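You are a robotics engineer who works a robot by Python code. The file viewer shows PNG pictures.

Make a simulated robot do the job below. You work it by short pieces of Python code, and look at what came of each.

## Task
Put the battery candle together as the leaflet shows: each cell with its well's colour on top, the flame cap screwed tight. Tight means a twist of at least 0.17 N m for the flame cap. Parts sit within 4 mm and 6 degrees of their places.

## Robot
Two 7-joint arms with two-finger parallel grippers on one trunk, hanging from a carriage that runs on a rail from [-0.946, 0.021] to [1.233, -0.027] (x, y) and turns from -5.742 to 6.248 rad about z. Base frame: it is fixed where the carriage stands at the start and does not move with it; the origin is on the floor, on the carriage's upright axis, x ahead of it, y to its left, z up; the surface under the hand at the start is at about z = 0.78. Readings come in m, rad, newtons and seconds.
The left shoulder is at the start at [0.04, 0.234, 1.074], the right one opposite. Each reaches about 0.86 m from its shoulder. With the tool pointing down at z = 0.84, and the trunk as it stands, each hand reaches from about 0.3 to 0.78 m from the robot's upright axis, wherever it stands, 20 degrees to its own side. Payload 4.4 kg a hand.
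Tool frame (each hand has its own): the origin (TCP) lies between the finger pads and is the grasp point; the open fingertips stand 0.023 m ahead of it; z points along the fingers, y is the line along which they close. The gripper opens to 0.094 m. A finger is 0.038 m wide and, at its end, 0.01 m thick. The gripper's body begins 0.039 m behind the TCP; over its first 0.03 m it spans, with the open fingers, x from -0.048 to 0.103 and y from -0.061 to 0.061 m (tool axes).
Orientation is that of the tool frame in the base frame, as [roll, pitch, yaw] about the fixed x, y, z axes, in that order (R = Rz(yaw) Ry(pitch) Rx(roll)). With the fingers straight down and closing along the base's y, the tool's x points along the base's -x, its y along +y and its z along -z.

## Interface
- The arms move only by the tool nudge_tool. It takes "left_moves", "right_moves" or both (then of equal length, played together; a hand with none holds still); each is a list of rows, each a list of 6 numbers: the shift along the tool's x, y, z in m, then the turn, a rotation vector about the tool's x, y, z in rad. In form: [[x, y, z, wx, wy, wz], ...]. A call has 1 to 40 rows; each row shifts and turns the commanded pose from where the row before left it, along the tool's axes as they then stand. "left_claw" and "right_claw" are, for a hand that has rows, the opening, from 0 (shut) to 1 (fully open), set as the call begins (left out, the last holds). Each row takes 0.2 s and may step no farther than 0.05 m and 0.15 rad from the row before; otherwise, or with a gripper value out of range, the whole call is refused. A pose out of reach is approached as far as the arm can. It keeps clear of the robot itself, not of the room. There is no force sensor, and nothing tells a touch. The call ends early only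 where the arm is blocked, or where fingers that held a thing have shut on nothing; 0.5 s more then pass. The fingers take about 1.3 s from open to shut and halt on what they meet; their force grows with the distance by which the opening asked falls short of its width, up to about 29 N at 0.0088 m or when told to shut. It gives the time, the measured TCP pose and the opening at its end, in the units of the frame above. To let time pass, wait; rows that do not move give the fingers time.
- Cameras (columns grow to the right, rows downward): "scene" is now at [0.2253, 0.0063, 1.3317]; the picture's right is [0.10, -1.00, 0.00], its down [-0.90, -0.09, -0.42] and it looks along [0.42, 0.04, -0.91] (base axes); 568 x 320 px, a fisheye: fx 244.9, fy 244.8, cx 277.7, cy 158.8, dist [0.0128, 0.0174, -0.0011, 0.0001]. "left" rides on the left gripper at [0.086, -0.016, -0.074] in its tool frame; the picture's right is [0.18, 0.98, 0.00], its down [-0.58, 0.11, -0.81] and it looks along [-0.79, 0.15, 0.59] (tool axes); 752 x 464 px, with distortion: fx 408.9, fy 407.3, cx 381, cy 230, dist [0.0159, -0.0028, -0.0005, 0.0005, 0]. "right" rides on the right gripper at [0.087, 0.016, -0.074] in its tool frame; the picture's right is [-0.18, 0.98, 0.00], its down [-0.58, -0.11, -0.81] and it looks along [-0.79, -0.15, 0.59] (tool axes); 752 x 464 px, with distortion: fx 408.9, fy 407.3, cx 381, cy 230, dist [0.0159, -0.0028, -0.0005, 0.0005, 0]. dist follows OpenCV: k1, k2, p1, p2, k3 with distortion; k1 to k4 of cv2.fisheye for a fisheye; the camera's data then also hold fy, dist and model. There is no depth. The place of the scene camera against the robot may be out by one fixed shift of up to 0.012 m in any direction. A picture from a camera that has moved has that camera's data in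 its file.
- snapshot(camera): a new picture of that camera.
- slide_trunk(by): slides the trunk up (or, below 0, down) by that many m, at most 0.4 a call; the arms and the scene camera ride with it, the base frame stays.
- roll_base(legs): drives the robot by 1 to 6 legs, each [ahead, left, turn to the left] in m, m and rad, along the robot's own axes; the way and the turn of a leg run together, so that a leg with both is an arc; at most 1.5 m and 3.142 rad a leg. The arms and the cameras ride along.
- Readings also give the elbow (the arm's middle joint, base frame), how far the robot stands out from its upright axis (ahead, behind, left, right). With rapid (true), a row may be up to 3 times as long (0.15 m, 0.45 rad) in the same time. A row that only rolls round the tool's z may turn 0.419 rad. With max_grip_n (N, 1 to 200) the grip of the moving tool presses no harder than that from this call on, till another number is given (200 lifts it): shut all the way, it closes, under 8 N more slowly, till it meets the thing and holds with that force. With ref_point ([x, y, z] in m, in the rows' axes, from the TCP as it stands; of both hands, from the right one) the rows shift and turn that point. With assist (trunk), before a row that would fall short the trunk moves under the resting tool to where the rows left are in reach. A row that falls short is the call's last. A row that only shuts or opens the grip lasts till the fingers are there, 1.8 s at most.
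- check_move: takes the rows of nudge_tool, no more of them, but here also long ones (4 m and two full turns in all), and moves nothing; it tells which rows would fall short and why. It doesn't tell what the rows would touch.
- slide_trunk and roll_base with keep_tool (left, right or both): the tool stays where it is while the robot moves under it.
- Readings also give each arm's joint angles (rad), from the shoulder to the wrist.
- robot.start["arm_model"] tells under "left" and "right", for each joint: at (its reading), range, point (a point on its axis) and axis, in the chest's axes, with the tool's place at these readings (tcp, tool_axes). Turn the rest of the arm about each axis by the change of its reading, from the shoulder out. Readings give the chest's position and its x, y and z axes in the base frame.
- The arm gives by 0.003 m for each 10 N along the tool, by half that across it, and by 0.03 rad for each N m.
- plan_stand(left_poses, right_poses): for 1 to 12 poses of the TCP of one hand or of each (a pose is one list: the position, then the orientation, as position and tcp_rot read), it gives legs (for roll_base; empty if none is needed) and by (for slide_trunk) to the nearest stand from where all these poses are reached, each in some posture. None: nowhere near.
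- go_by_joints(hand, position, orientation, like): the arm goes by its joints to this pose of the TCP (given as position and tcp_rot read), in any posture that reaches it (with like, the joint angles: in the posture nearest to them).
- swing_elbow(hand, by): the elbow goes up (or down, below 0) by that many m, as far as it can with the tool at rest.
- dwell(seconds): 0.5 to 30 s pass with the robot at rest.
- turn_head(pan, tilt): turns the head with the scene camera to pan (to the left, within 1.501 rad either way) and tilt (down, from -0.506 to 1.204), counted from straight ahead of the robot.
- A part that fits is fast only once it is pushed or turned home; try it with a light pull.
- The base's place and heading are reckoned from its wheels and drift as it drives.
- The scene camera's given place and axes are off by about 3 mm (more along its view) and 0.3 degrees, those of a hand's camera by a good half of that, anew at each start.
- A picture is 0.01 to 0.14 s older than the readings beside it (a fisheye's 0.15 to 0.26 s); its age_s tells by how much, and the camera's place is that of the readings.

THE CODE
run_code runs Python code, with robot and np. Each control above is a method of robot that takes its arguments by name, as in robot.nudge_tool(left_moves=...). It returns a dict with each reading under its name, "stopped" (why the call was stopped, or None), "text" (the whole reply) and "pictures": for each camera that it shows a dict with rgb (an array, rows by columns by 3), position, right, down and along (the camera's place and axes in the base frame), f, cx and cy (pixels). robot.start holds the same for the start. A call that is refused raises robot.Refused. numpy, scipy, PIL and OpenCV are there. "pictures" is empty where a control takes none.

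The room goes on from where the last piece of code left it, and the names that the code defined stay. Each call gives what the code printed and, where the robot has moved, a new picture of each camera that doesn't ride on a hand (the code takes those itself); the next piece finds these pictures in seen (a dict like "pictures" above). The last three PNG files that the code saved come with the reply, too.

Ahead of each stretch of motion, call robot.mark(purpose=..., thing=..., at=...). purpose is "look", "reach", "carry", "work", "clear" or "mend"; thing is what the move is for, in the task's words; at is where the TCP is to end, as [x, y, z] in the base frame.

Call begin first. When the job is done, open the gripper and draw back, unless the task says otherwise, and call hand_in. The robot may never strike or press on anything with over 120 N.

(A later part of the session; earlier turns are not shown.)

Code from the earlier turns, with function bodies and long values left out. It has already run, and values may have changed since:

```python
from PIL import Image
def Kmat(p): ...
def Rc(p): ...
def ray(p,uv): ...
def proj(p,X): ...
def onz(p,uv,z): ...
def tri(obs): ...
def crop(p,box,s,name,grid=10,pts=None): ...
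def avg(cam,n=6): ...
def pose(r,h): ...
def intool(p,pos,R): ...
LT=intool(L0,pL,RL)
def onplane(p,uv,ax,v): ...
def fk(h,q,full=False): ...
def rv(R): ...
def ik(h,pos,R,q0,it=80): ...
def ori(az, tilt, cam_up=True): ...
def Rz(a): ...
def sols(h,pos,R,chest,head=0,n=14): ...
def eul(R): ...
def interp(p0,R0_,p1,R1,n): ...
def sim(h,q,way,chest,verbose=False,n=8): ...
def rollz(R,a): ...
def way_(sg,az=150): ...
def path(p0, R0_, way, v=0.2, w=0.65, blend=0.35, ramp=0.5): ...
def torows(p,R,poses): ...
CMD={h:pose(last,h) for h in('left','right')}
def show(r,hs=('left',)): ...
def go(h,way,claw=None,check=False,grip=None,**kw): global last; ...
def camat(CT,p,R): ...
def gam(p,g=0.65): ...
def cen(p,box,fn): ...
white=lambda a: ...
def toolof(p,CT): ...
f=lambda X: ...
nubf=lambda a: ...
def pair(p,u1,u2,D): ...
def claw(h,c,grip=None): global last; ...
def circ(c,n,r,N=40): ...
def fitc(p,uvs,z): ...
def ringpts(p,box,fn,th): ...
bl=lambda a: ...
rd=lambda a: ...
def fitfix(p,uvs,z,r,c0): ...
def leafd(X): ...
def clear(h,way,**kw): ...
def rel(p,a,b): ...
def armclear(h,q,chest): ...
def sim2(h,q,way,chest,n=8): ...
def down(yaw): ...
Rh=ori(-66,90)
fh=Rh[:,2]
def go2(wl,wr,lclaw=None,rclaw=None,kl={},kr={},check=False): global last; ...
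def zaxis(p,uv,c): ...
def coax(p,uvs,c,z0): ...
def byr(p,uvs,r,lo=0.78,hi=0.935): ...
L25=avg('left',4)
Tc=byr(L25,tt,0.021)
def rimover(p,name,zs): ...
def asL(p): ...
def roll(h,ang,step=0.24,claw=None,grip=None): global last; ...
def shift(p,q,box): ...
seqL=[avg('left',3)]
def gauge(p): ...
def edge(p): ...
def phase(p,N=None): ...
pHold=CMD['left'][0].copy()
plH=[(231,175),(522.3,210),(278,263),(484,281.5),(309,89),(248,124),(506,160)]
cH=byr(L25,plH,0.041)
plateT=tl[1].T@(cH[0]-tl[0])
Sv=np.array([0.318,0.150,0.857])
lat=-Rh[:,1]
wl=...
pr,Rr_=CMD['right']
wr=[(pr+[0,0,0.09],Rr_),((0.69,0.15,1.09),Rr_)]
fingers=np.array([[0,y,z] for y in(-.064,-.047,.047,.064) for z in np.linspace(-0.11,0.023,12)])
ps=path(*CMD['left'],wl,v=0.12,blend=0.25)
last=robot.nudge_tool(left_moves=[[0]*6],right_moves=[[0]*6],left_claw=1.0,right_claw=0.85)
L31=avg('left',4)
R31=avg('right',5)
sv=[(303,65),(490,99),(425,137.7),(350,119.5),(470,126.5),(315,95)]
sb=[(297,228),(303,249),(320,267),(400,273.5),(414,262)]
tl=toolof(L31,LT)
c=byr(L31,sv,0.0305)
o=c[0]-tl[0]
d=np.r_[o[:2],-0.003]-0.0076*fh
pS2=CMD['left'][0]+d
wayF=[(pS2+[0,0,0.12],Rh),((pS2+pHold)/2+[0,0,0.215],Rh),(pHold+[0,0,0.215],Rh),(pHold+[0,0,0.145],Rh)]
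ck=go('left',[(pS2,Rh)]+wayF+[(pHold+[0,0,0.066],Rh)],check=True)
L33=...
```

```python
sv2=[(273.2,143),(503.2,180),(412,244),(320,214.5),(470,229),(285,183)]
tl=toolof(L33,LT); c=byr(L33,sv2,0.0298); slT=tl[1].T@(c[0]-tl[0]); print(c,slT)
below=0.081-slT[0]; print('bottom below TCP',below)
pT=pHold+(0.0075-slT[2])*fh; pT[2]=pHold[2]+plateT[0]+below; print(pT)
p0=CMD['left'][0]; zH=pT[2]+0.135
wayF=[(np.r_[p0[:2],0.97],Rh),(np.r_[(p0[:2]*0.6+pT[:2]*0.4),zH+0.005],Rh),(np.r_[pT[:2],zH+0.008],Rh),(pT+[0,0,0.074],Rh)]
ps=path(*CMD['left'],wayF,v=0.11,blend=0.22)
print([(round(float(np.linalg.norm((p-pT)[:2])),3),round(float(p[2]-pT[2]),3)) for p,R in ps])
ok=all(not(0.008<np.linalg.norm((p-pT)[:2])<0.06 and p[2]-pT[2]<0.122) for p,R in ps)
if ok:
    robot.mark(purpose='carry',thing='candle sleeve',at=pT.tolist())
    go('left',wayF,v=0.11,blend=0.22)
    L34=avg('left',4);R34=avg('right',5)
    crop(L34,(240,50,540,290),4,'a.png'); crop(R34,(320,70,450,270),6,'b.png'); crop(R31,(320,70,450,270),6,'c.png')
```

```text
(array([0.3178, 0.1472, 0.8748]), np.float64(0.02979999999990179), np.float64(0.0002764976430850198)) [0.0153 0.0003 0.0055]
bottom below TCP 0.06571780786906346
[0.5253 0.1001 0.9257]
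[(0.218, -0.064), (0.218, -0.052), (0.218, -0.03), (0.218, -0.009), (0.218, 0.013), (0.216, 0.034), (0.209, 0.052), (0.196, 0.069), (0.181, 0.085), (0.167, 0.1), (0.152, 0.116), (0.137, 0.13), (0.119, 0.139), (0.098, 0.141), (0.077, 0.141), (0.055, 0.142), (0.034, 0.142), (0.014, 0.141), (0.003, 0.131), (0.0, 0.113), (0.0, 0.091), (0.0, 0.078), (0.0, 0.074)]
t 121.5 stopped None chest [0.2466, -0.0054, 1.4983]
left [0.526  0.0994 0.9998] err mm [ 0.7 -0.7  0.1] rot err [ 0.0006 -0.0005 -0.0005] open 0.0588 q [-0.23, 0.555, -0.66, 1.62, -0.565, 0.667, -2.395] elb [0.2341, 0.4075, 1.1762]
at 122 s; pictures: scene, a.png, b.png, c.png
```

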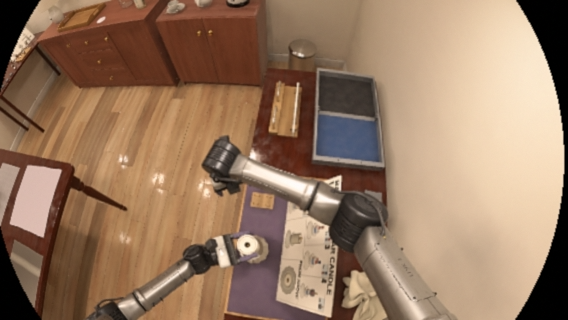

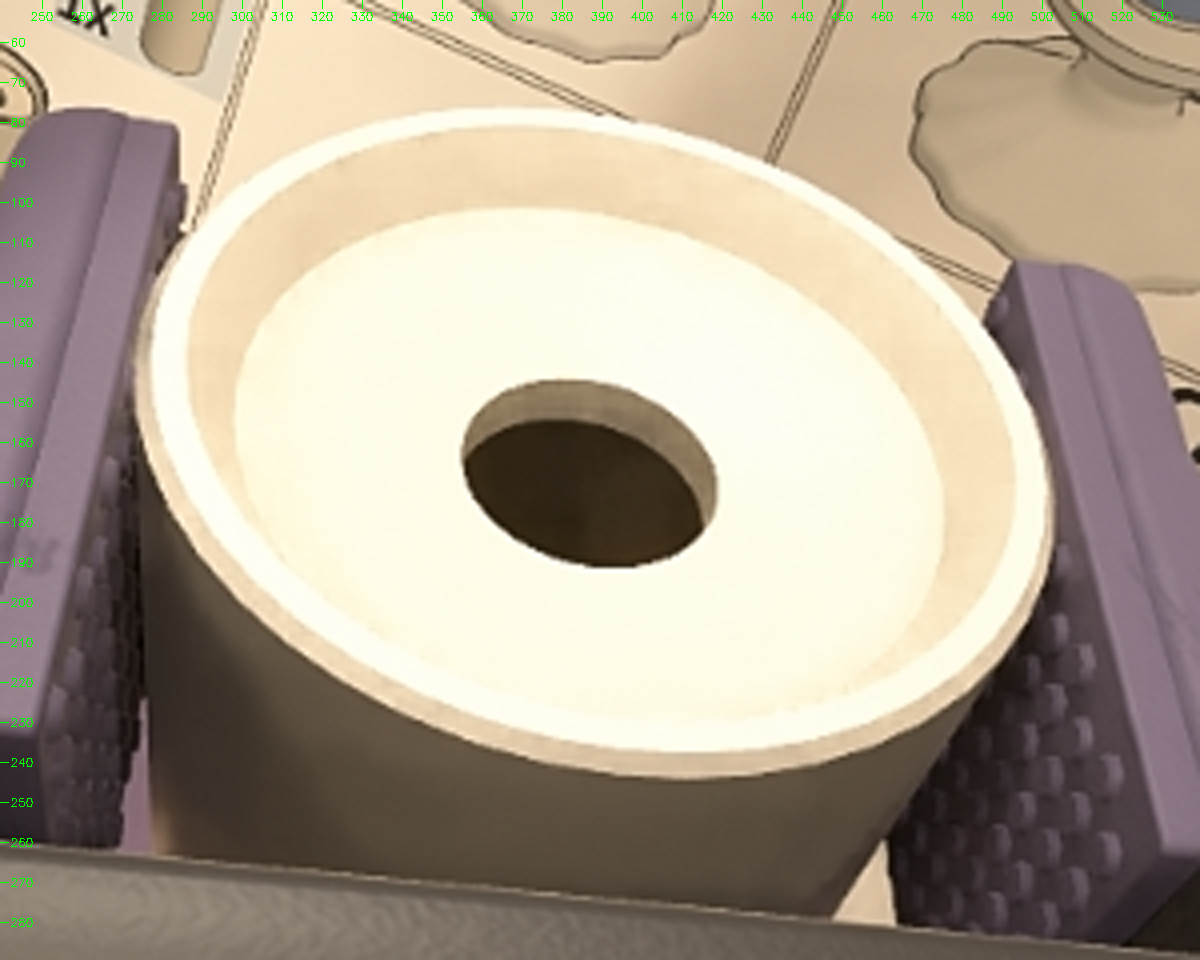

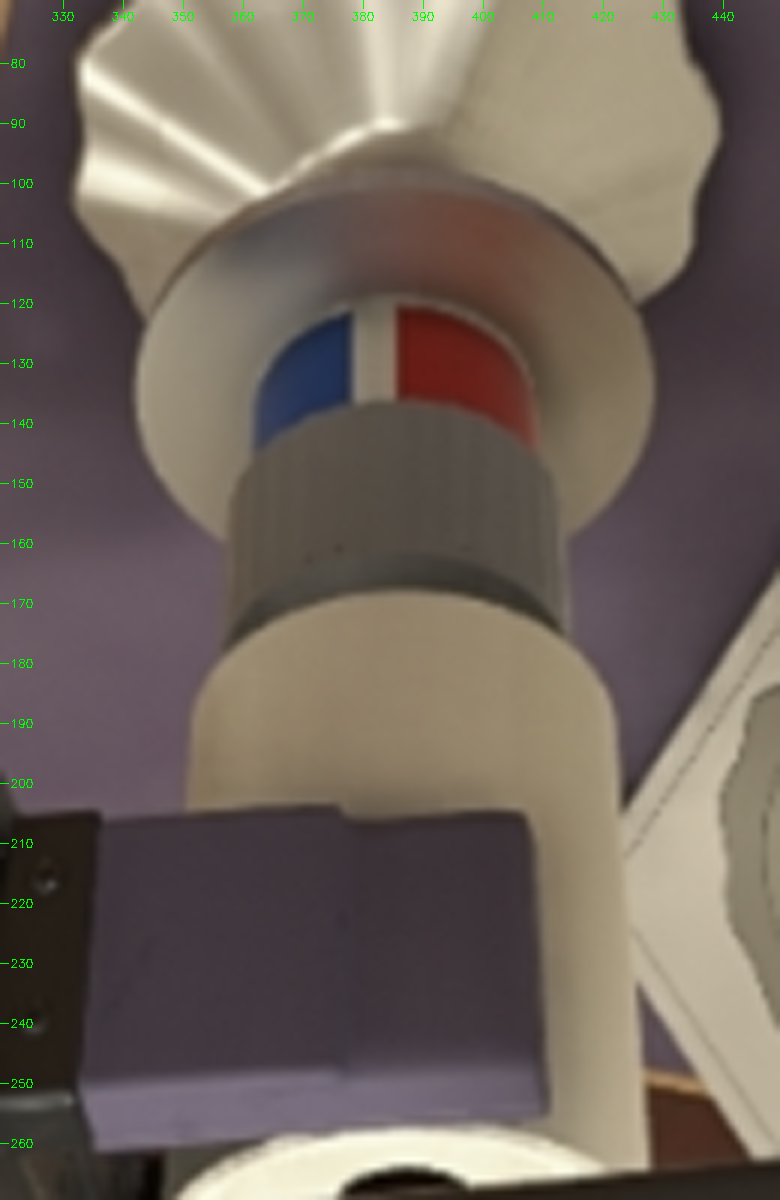

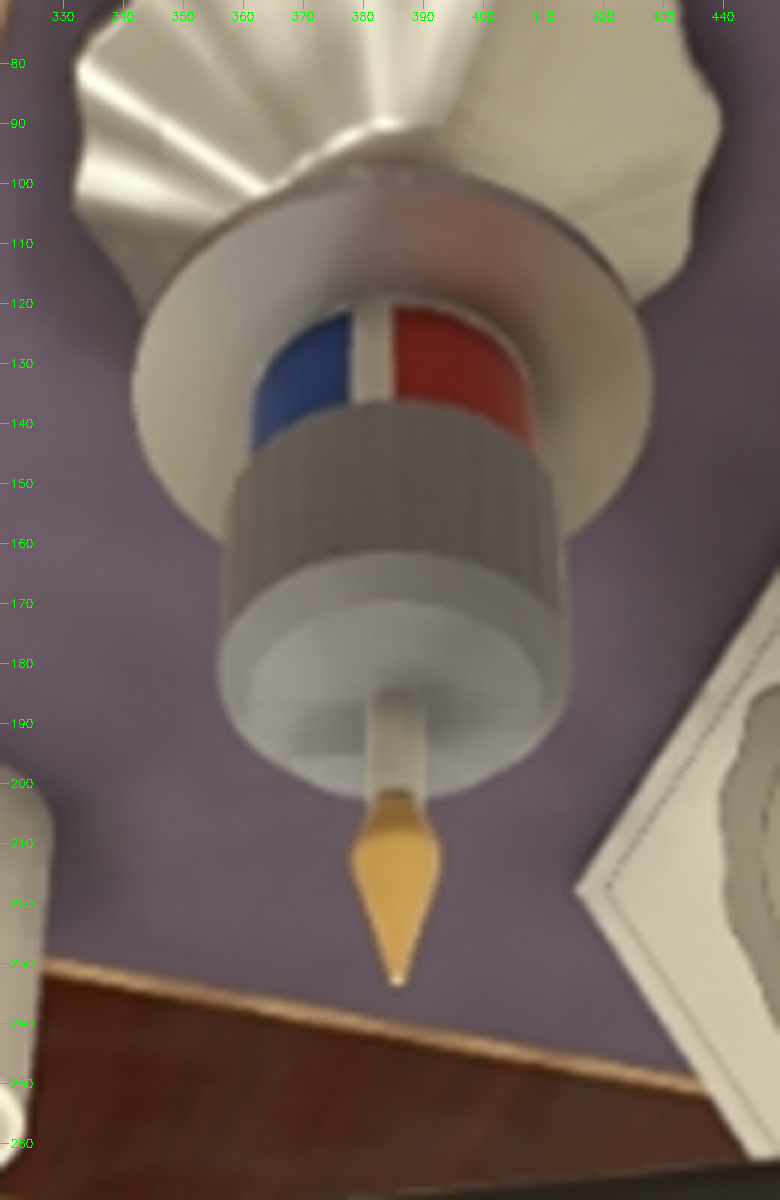

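```python
pT=pT-0.0008*fh
go('left',[(pT+[0,0,0.066],Rh),(pT+[0,0,0.001],Rh)],v=0.04,blend=0.05)
L35=avg('left',4);R35=avg('right',5)
crop(L35,(240,20,540,290),4,'a.png')
Pr=byr(R35,[(341.7,134),(428.7,133),(385,100.3),(355,110),(415,110),(356,159),(415,158)],0.041); print(Pr)
crop(R35,(320,70,450,270),6,'b.png',pts=proj(R35,np.r_[circ(Pr[0],(0,0,1),0.0298),circ(Pr[0],(0,0,1),0.041)]))
```

```text
t 124.2 stopped None chest [0.2466, -0.0055, 1.4984]
left [0.5262 0.1025 0.9284] err mm [1.2 1.7 1.7] rot err [-0.      0.0002 -0.0025] open 0.0588 q [-0.175, 0.424, -0.639, 1.295, -0.564, 0.862, -2.506] elb [0.2505, 0.3665, 1.1528]
(array([0.5267, 0.0968, 0.8603]), np.float64(0.04100000000000117), np.float64(0.000373372549270487))
at 124 s; pictures: scene, a.png, b.png
```

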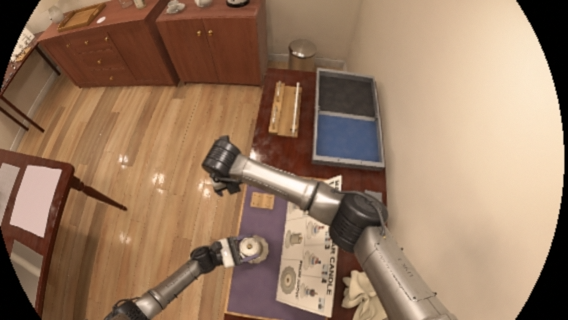

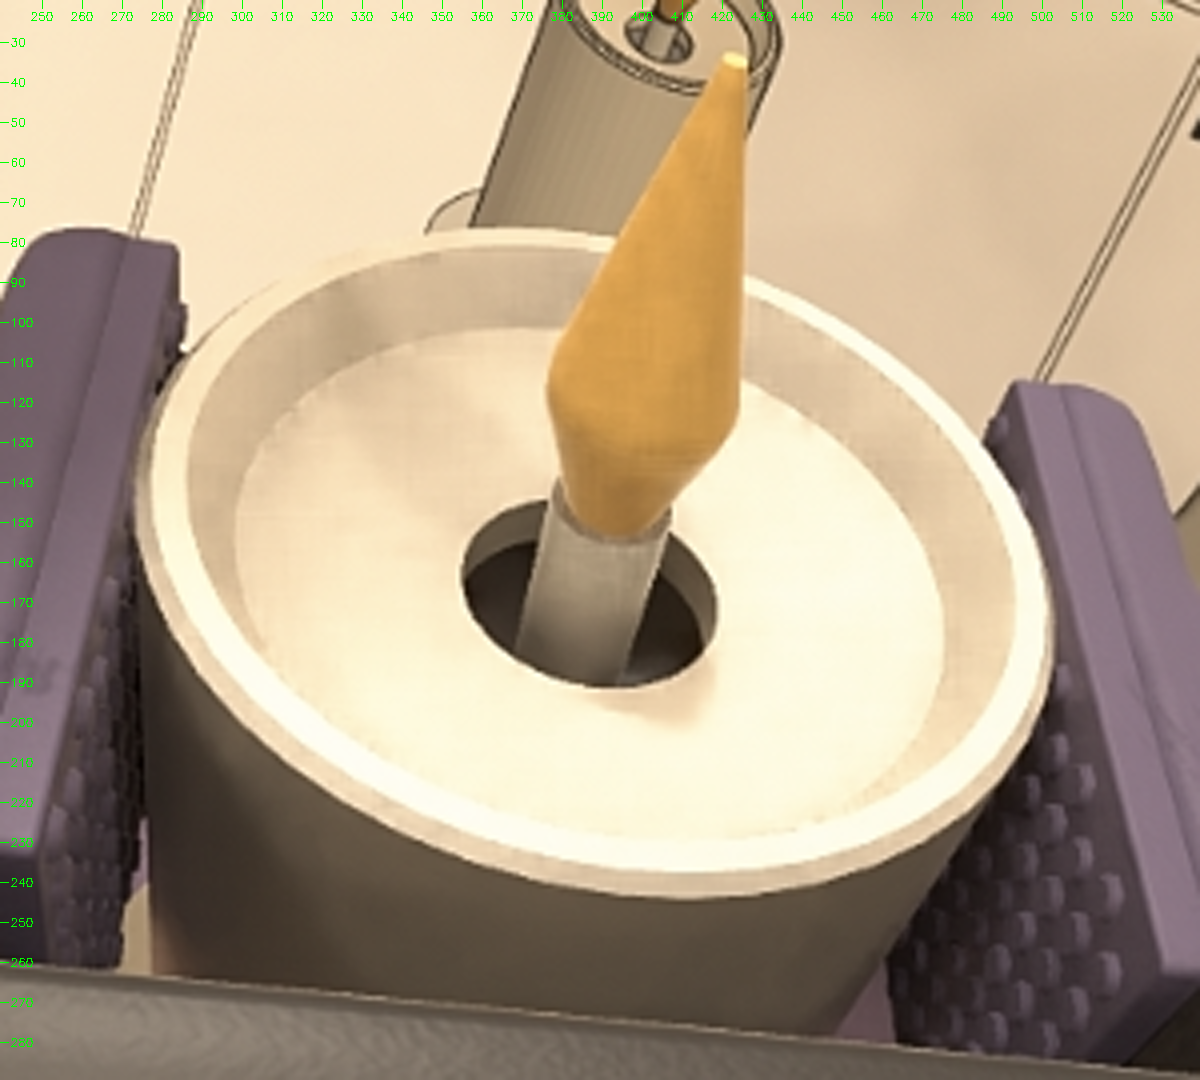

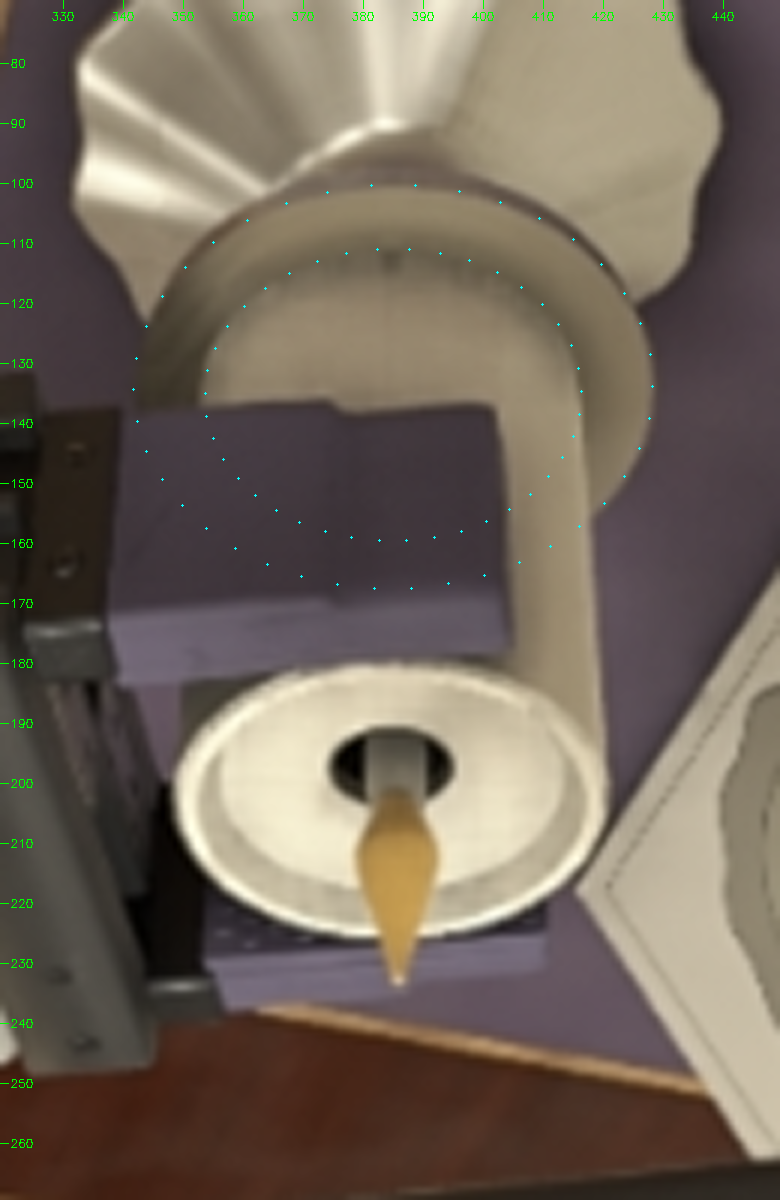

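```python
go('left',[(CMD['left'][0]+0.0005*fh-[0,0,0.0045],Rh)],v=0.015)
L36=avg('left',4);R36=avg('right',6)
print(shift(R35,R36,(345,175,380,230)))
crop(L36,(240,20,540,290),4,'a.png')
Image.fromarray(np.hstack([crop(p,(335,85,435,245),7,'b.png') for p in(R35,R36)])).save('b.png')
```

```text
t 125.1 stopped None chest [0.2466, -0.0052, 1.4984]
left [0.5261 0.1016 0.9261] err mm [0.9 1.2 3.9] rot err [-0.0054 -0.0022 -0.0037] open 0.0594 q [-0.169, 0.419, -0.641, 1.279, -0.564, 0.878, -2.51] elb [0.2537, 0.3655, 1.1502]
[0.37 0.13]
at 125 s; pictures: scene, a.png, b.png
```

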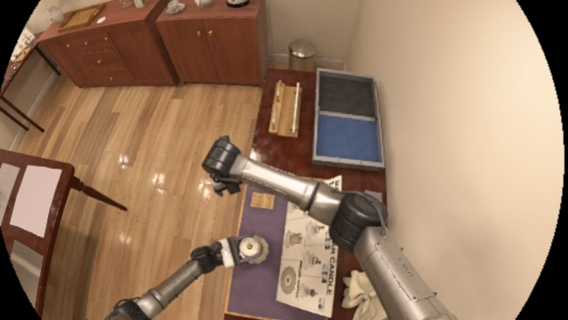

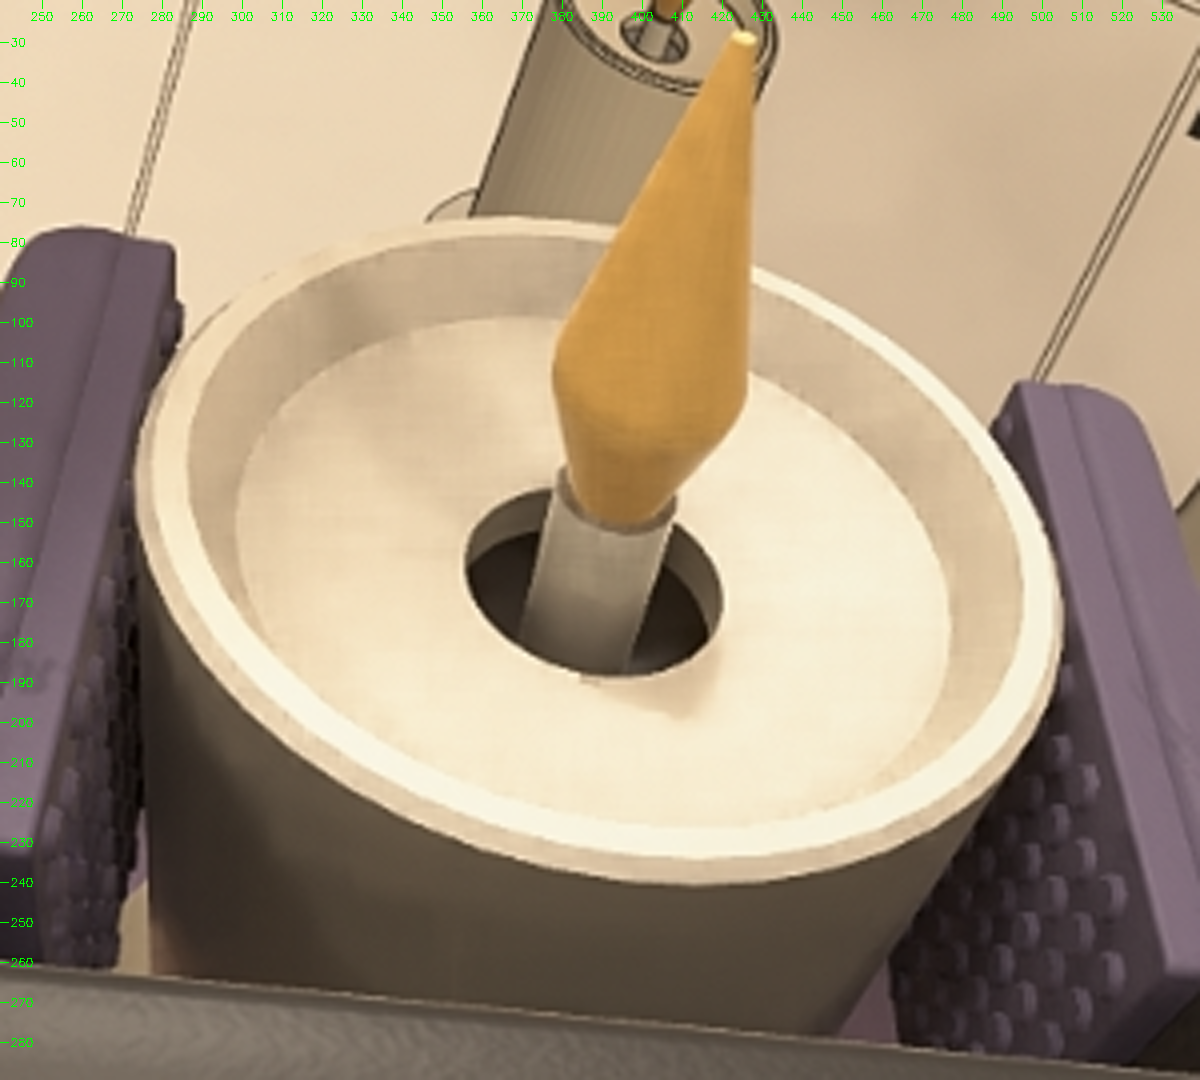

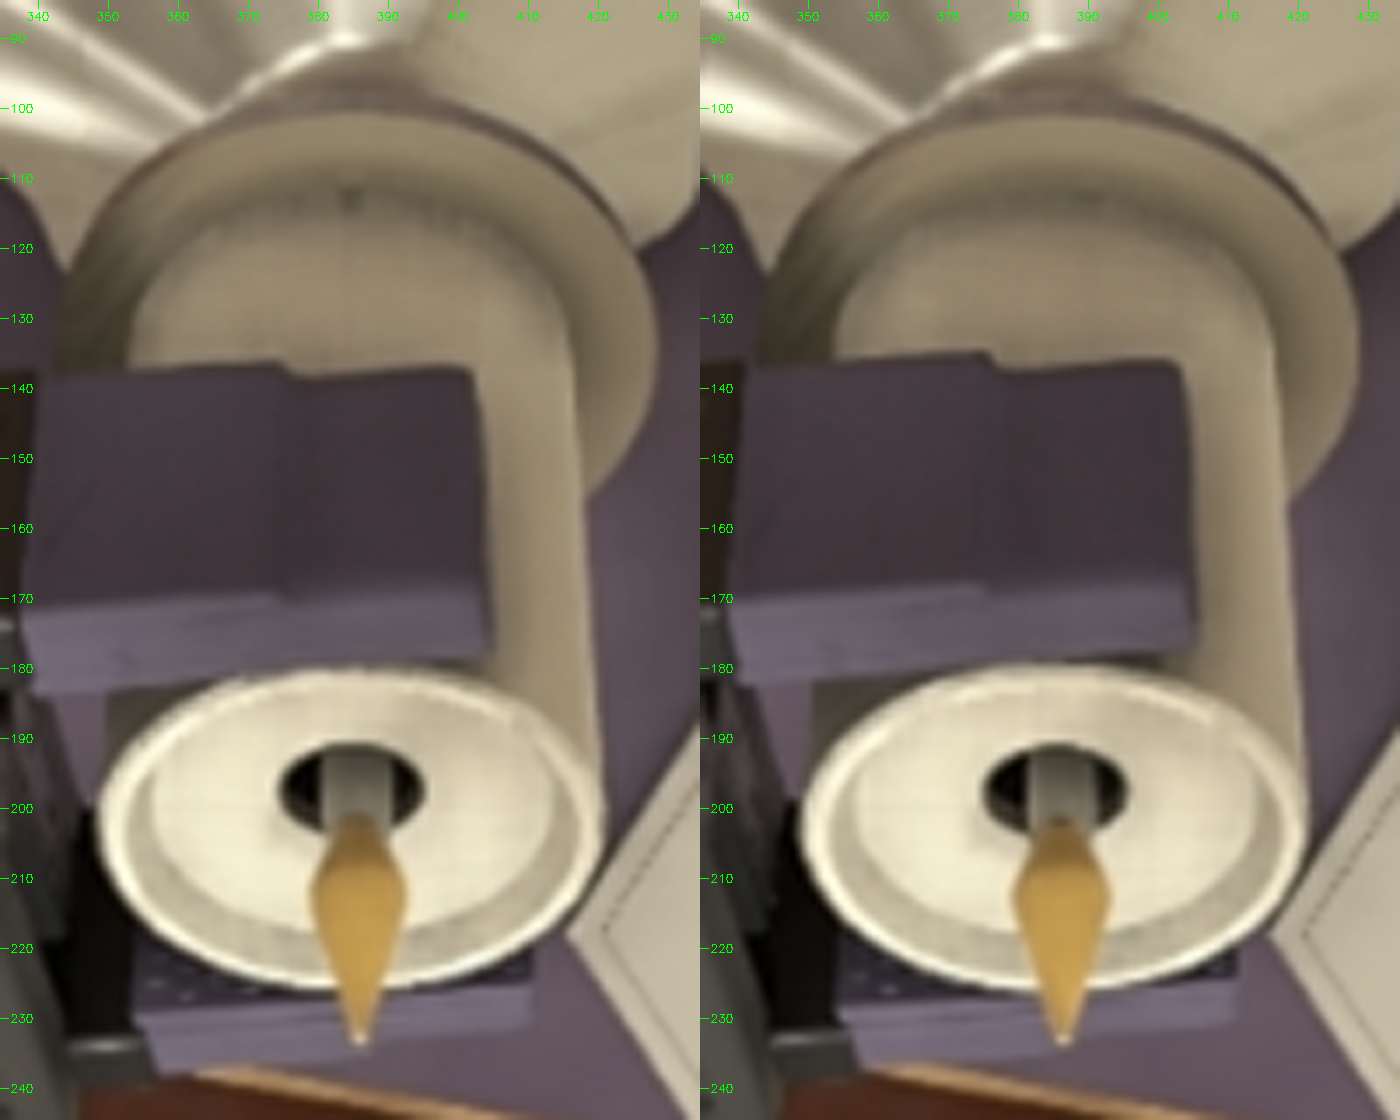

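```python
pZ=CMD['left'][0]-0.13*fh+[0,0,0.06]
robot.mark(purpose='clear',thing='candle sleeve',at=pZ.tolist())
claw('left',1.0)
go('left',[(pZ,Rh)],v=0.1)
L37=avg('left',5);R37=avg('right',6)
crop(L37,(270,0,490,260),5,'a.png'); crop(R37,(320,35,450,250),6,'b.png')
print(coax(R37,[(348.8,203),(421.2,202),(385,179.5),(385,226.2)],Pr[0],0.94),byr(R37,[(348.8,203),(421.2,202),(385,179.5),(385,226.2)],0.0298,0.9,0.98))
```

```text
t 126.1 stopped None chest [0.2466, -0.0054, 1.4982]
left [0.5252 0.1011 0.9211] err mm [ 0.   0.7 -1.1] rot err [ 0.0028 -0.0005  0.0005] open 0.094 q [-0.168, 0.414, -0.639, 1.267, -0.564, 0.876, -2.517] elb [0.2537, 0.3622, 1.1485]
t 128.5 stopped None chest [0.2465, -0.0054, 1.4985]
left [0.4739 0.2209 0.9819] err mm [ 1.6  1.8 -0.3] rot err [ 0.0038 -0.0004 -0.0015] open 0.094 q [-0.401, 0.698, -0.496, 1.536, -0.445, 0.939, -2.505] elb [0.1959, 0.4606, 1.2172]
(array([0.5265, 0.0975, 0.9444]), np.float64(0.03005392320089688), np.float64(7.449862073912947e-05)) (array([0.5286, 0.0982, 0.9463]), np.float64(0.029799999999999646), np.float64(7.386918783377702e-05))
at 128 s; pictures: scene, a.png, b.png
```

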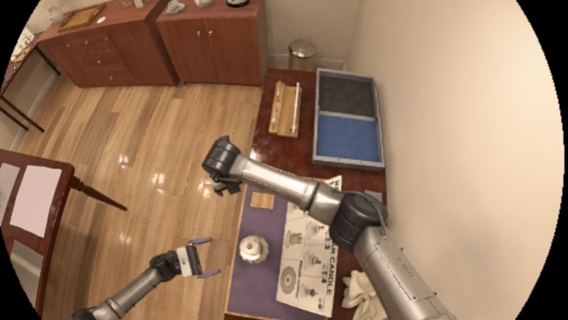

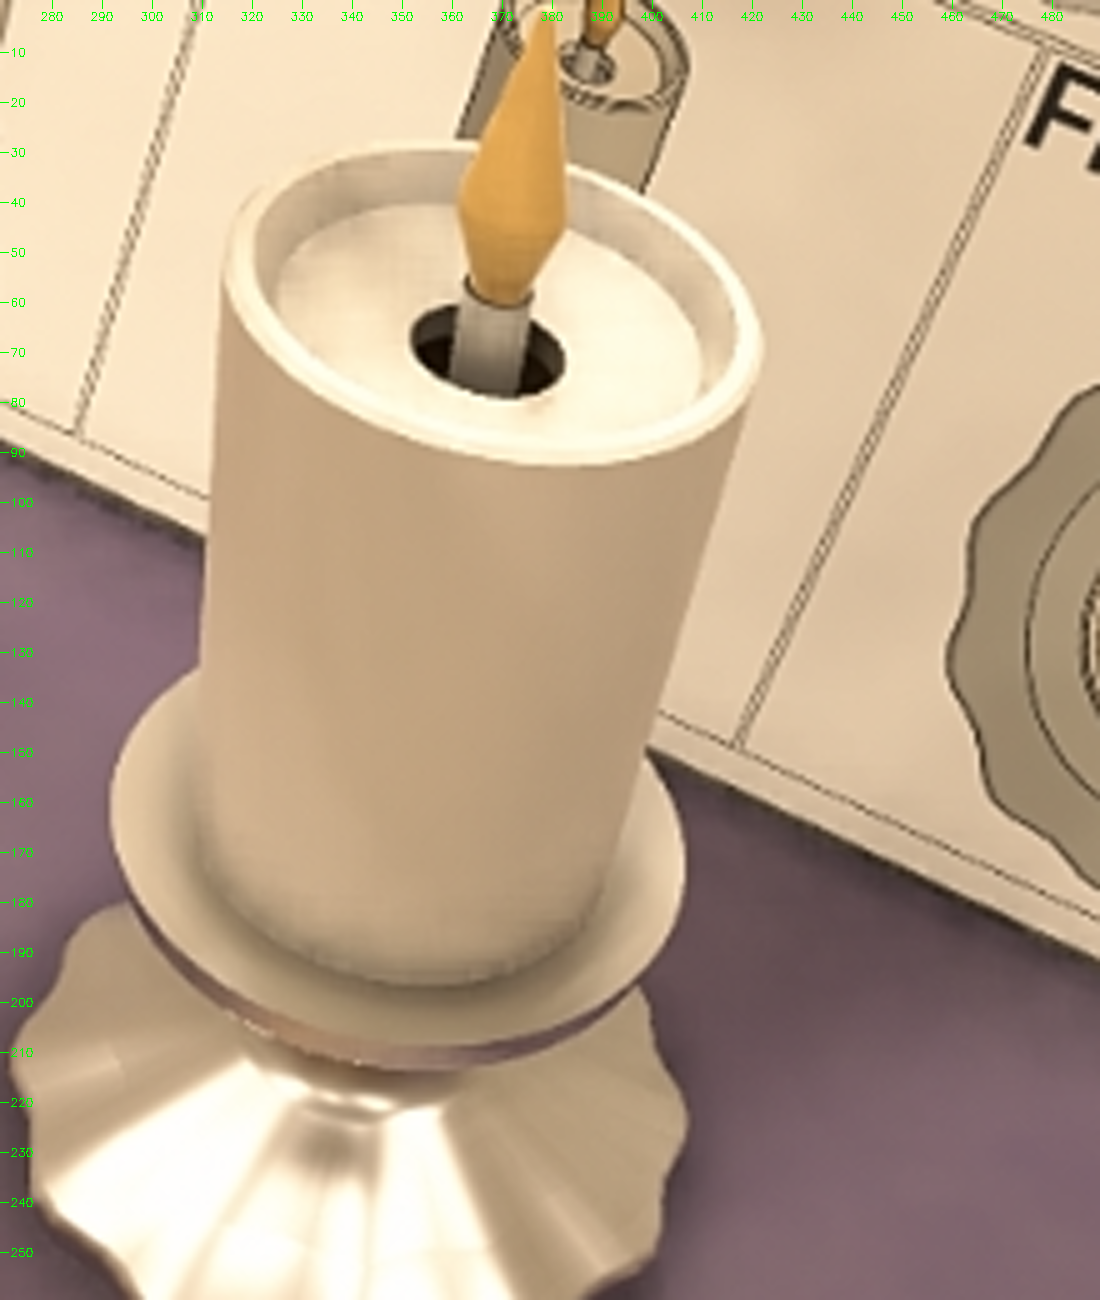

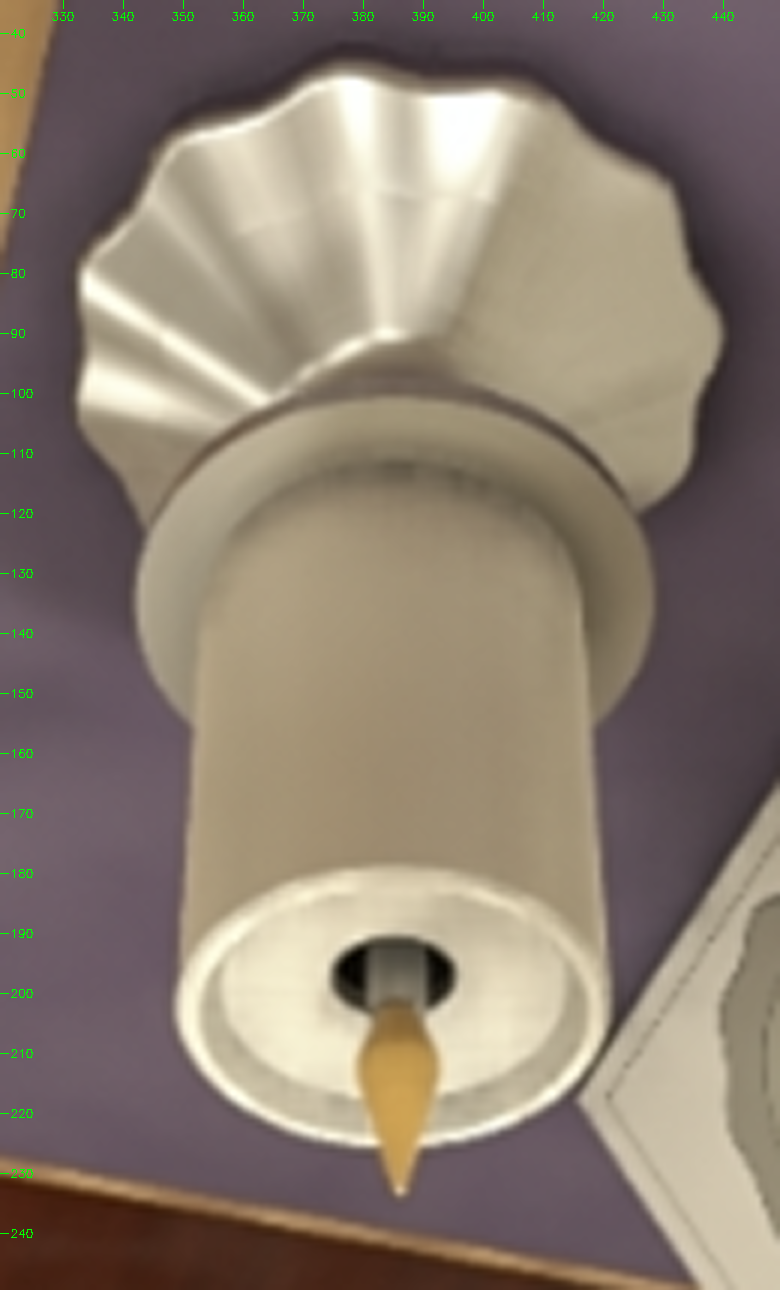

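Request:
hand_in()

```text
Handed in.
```

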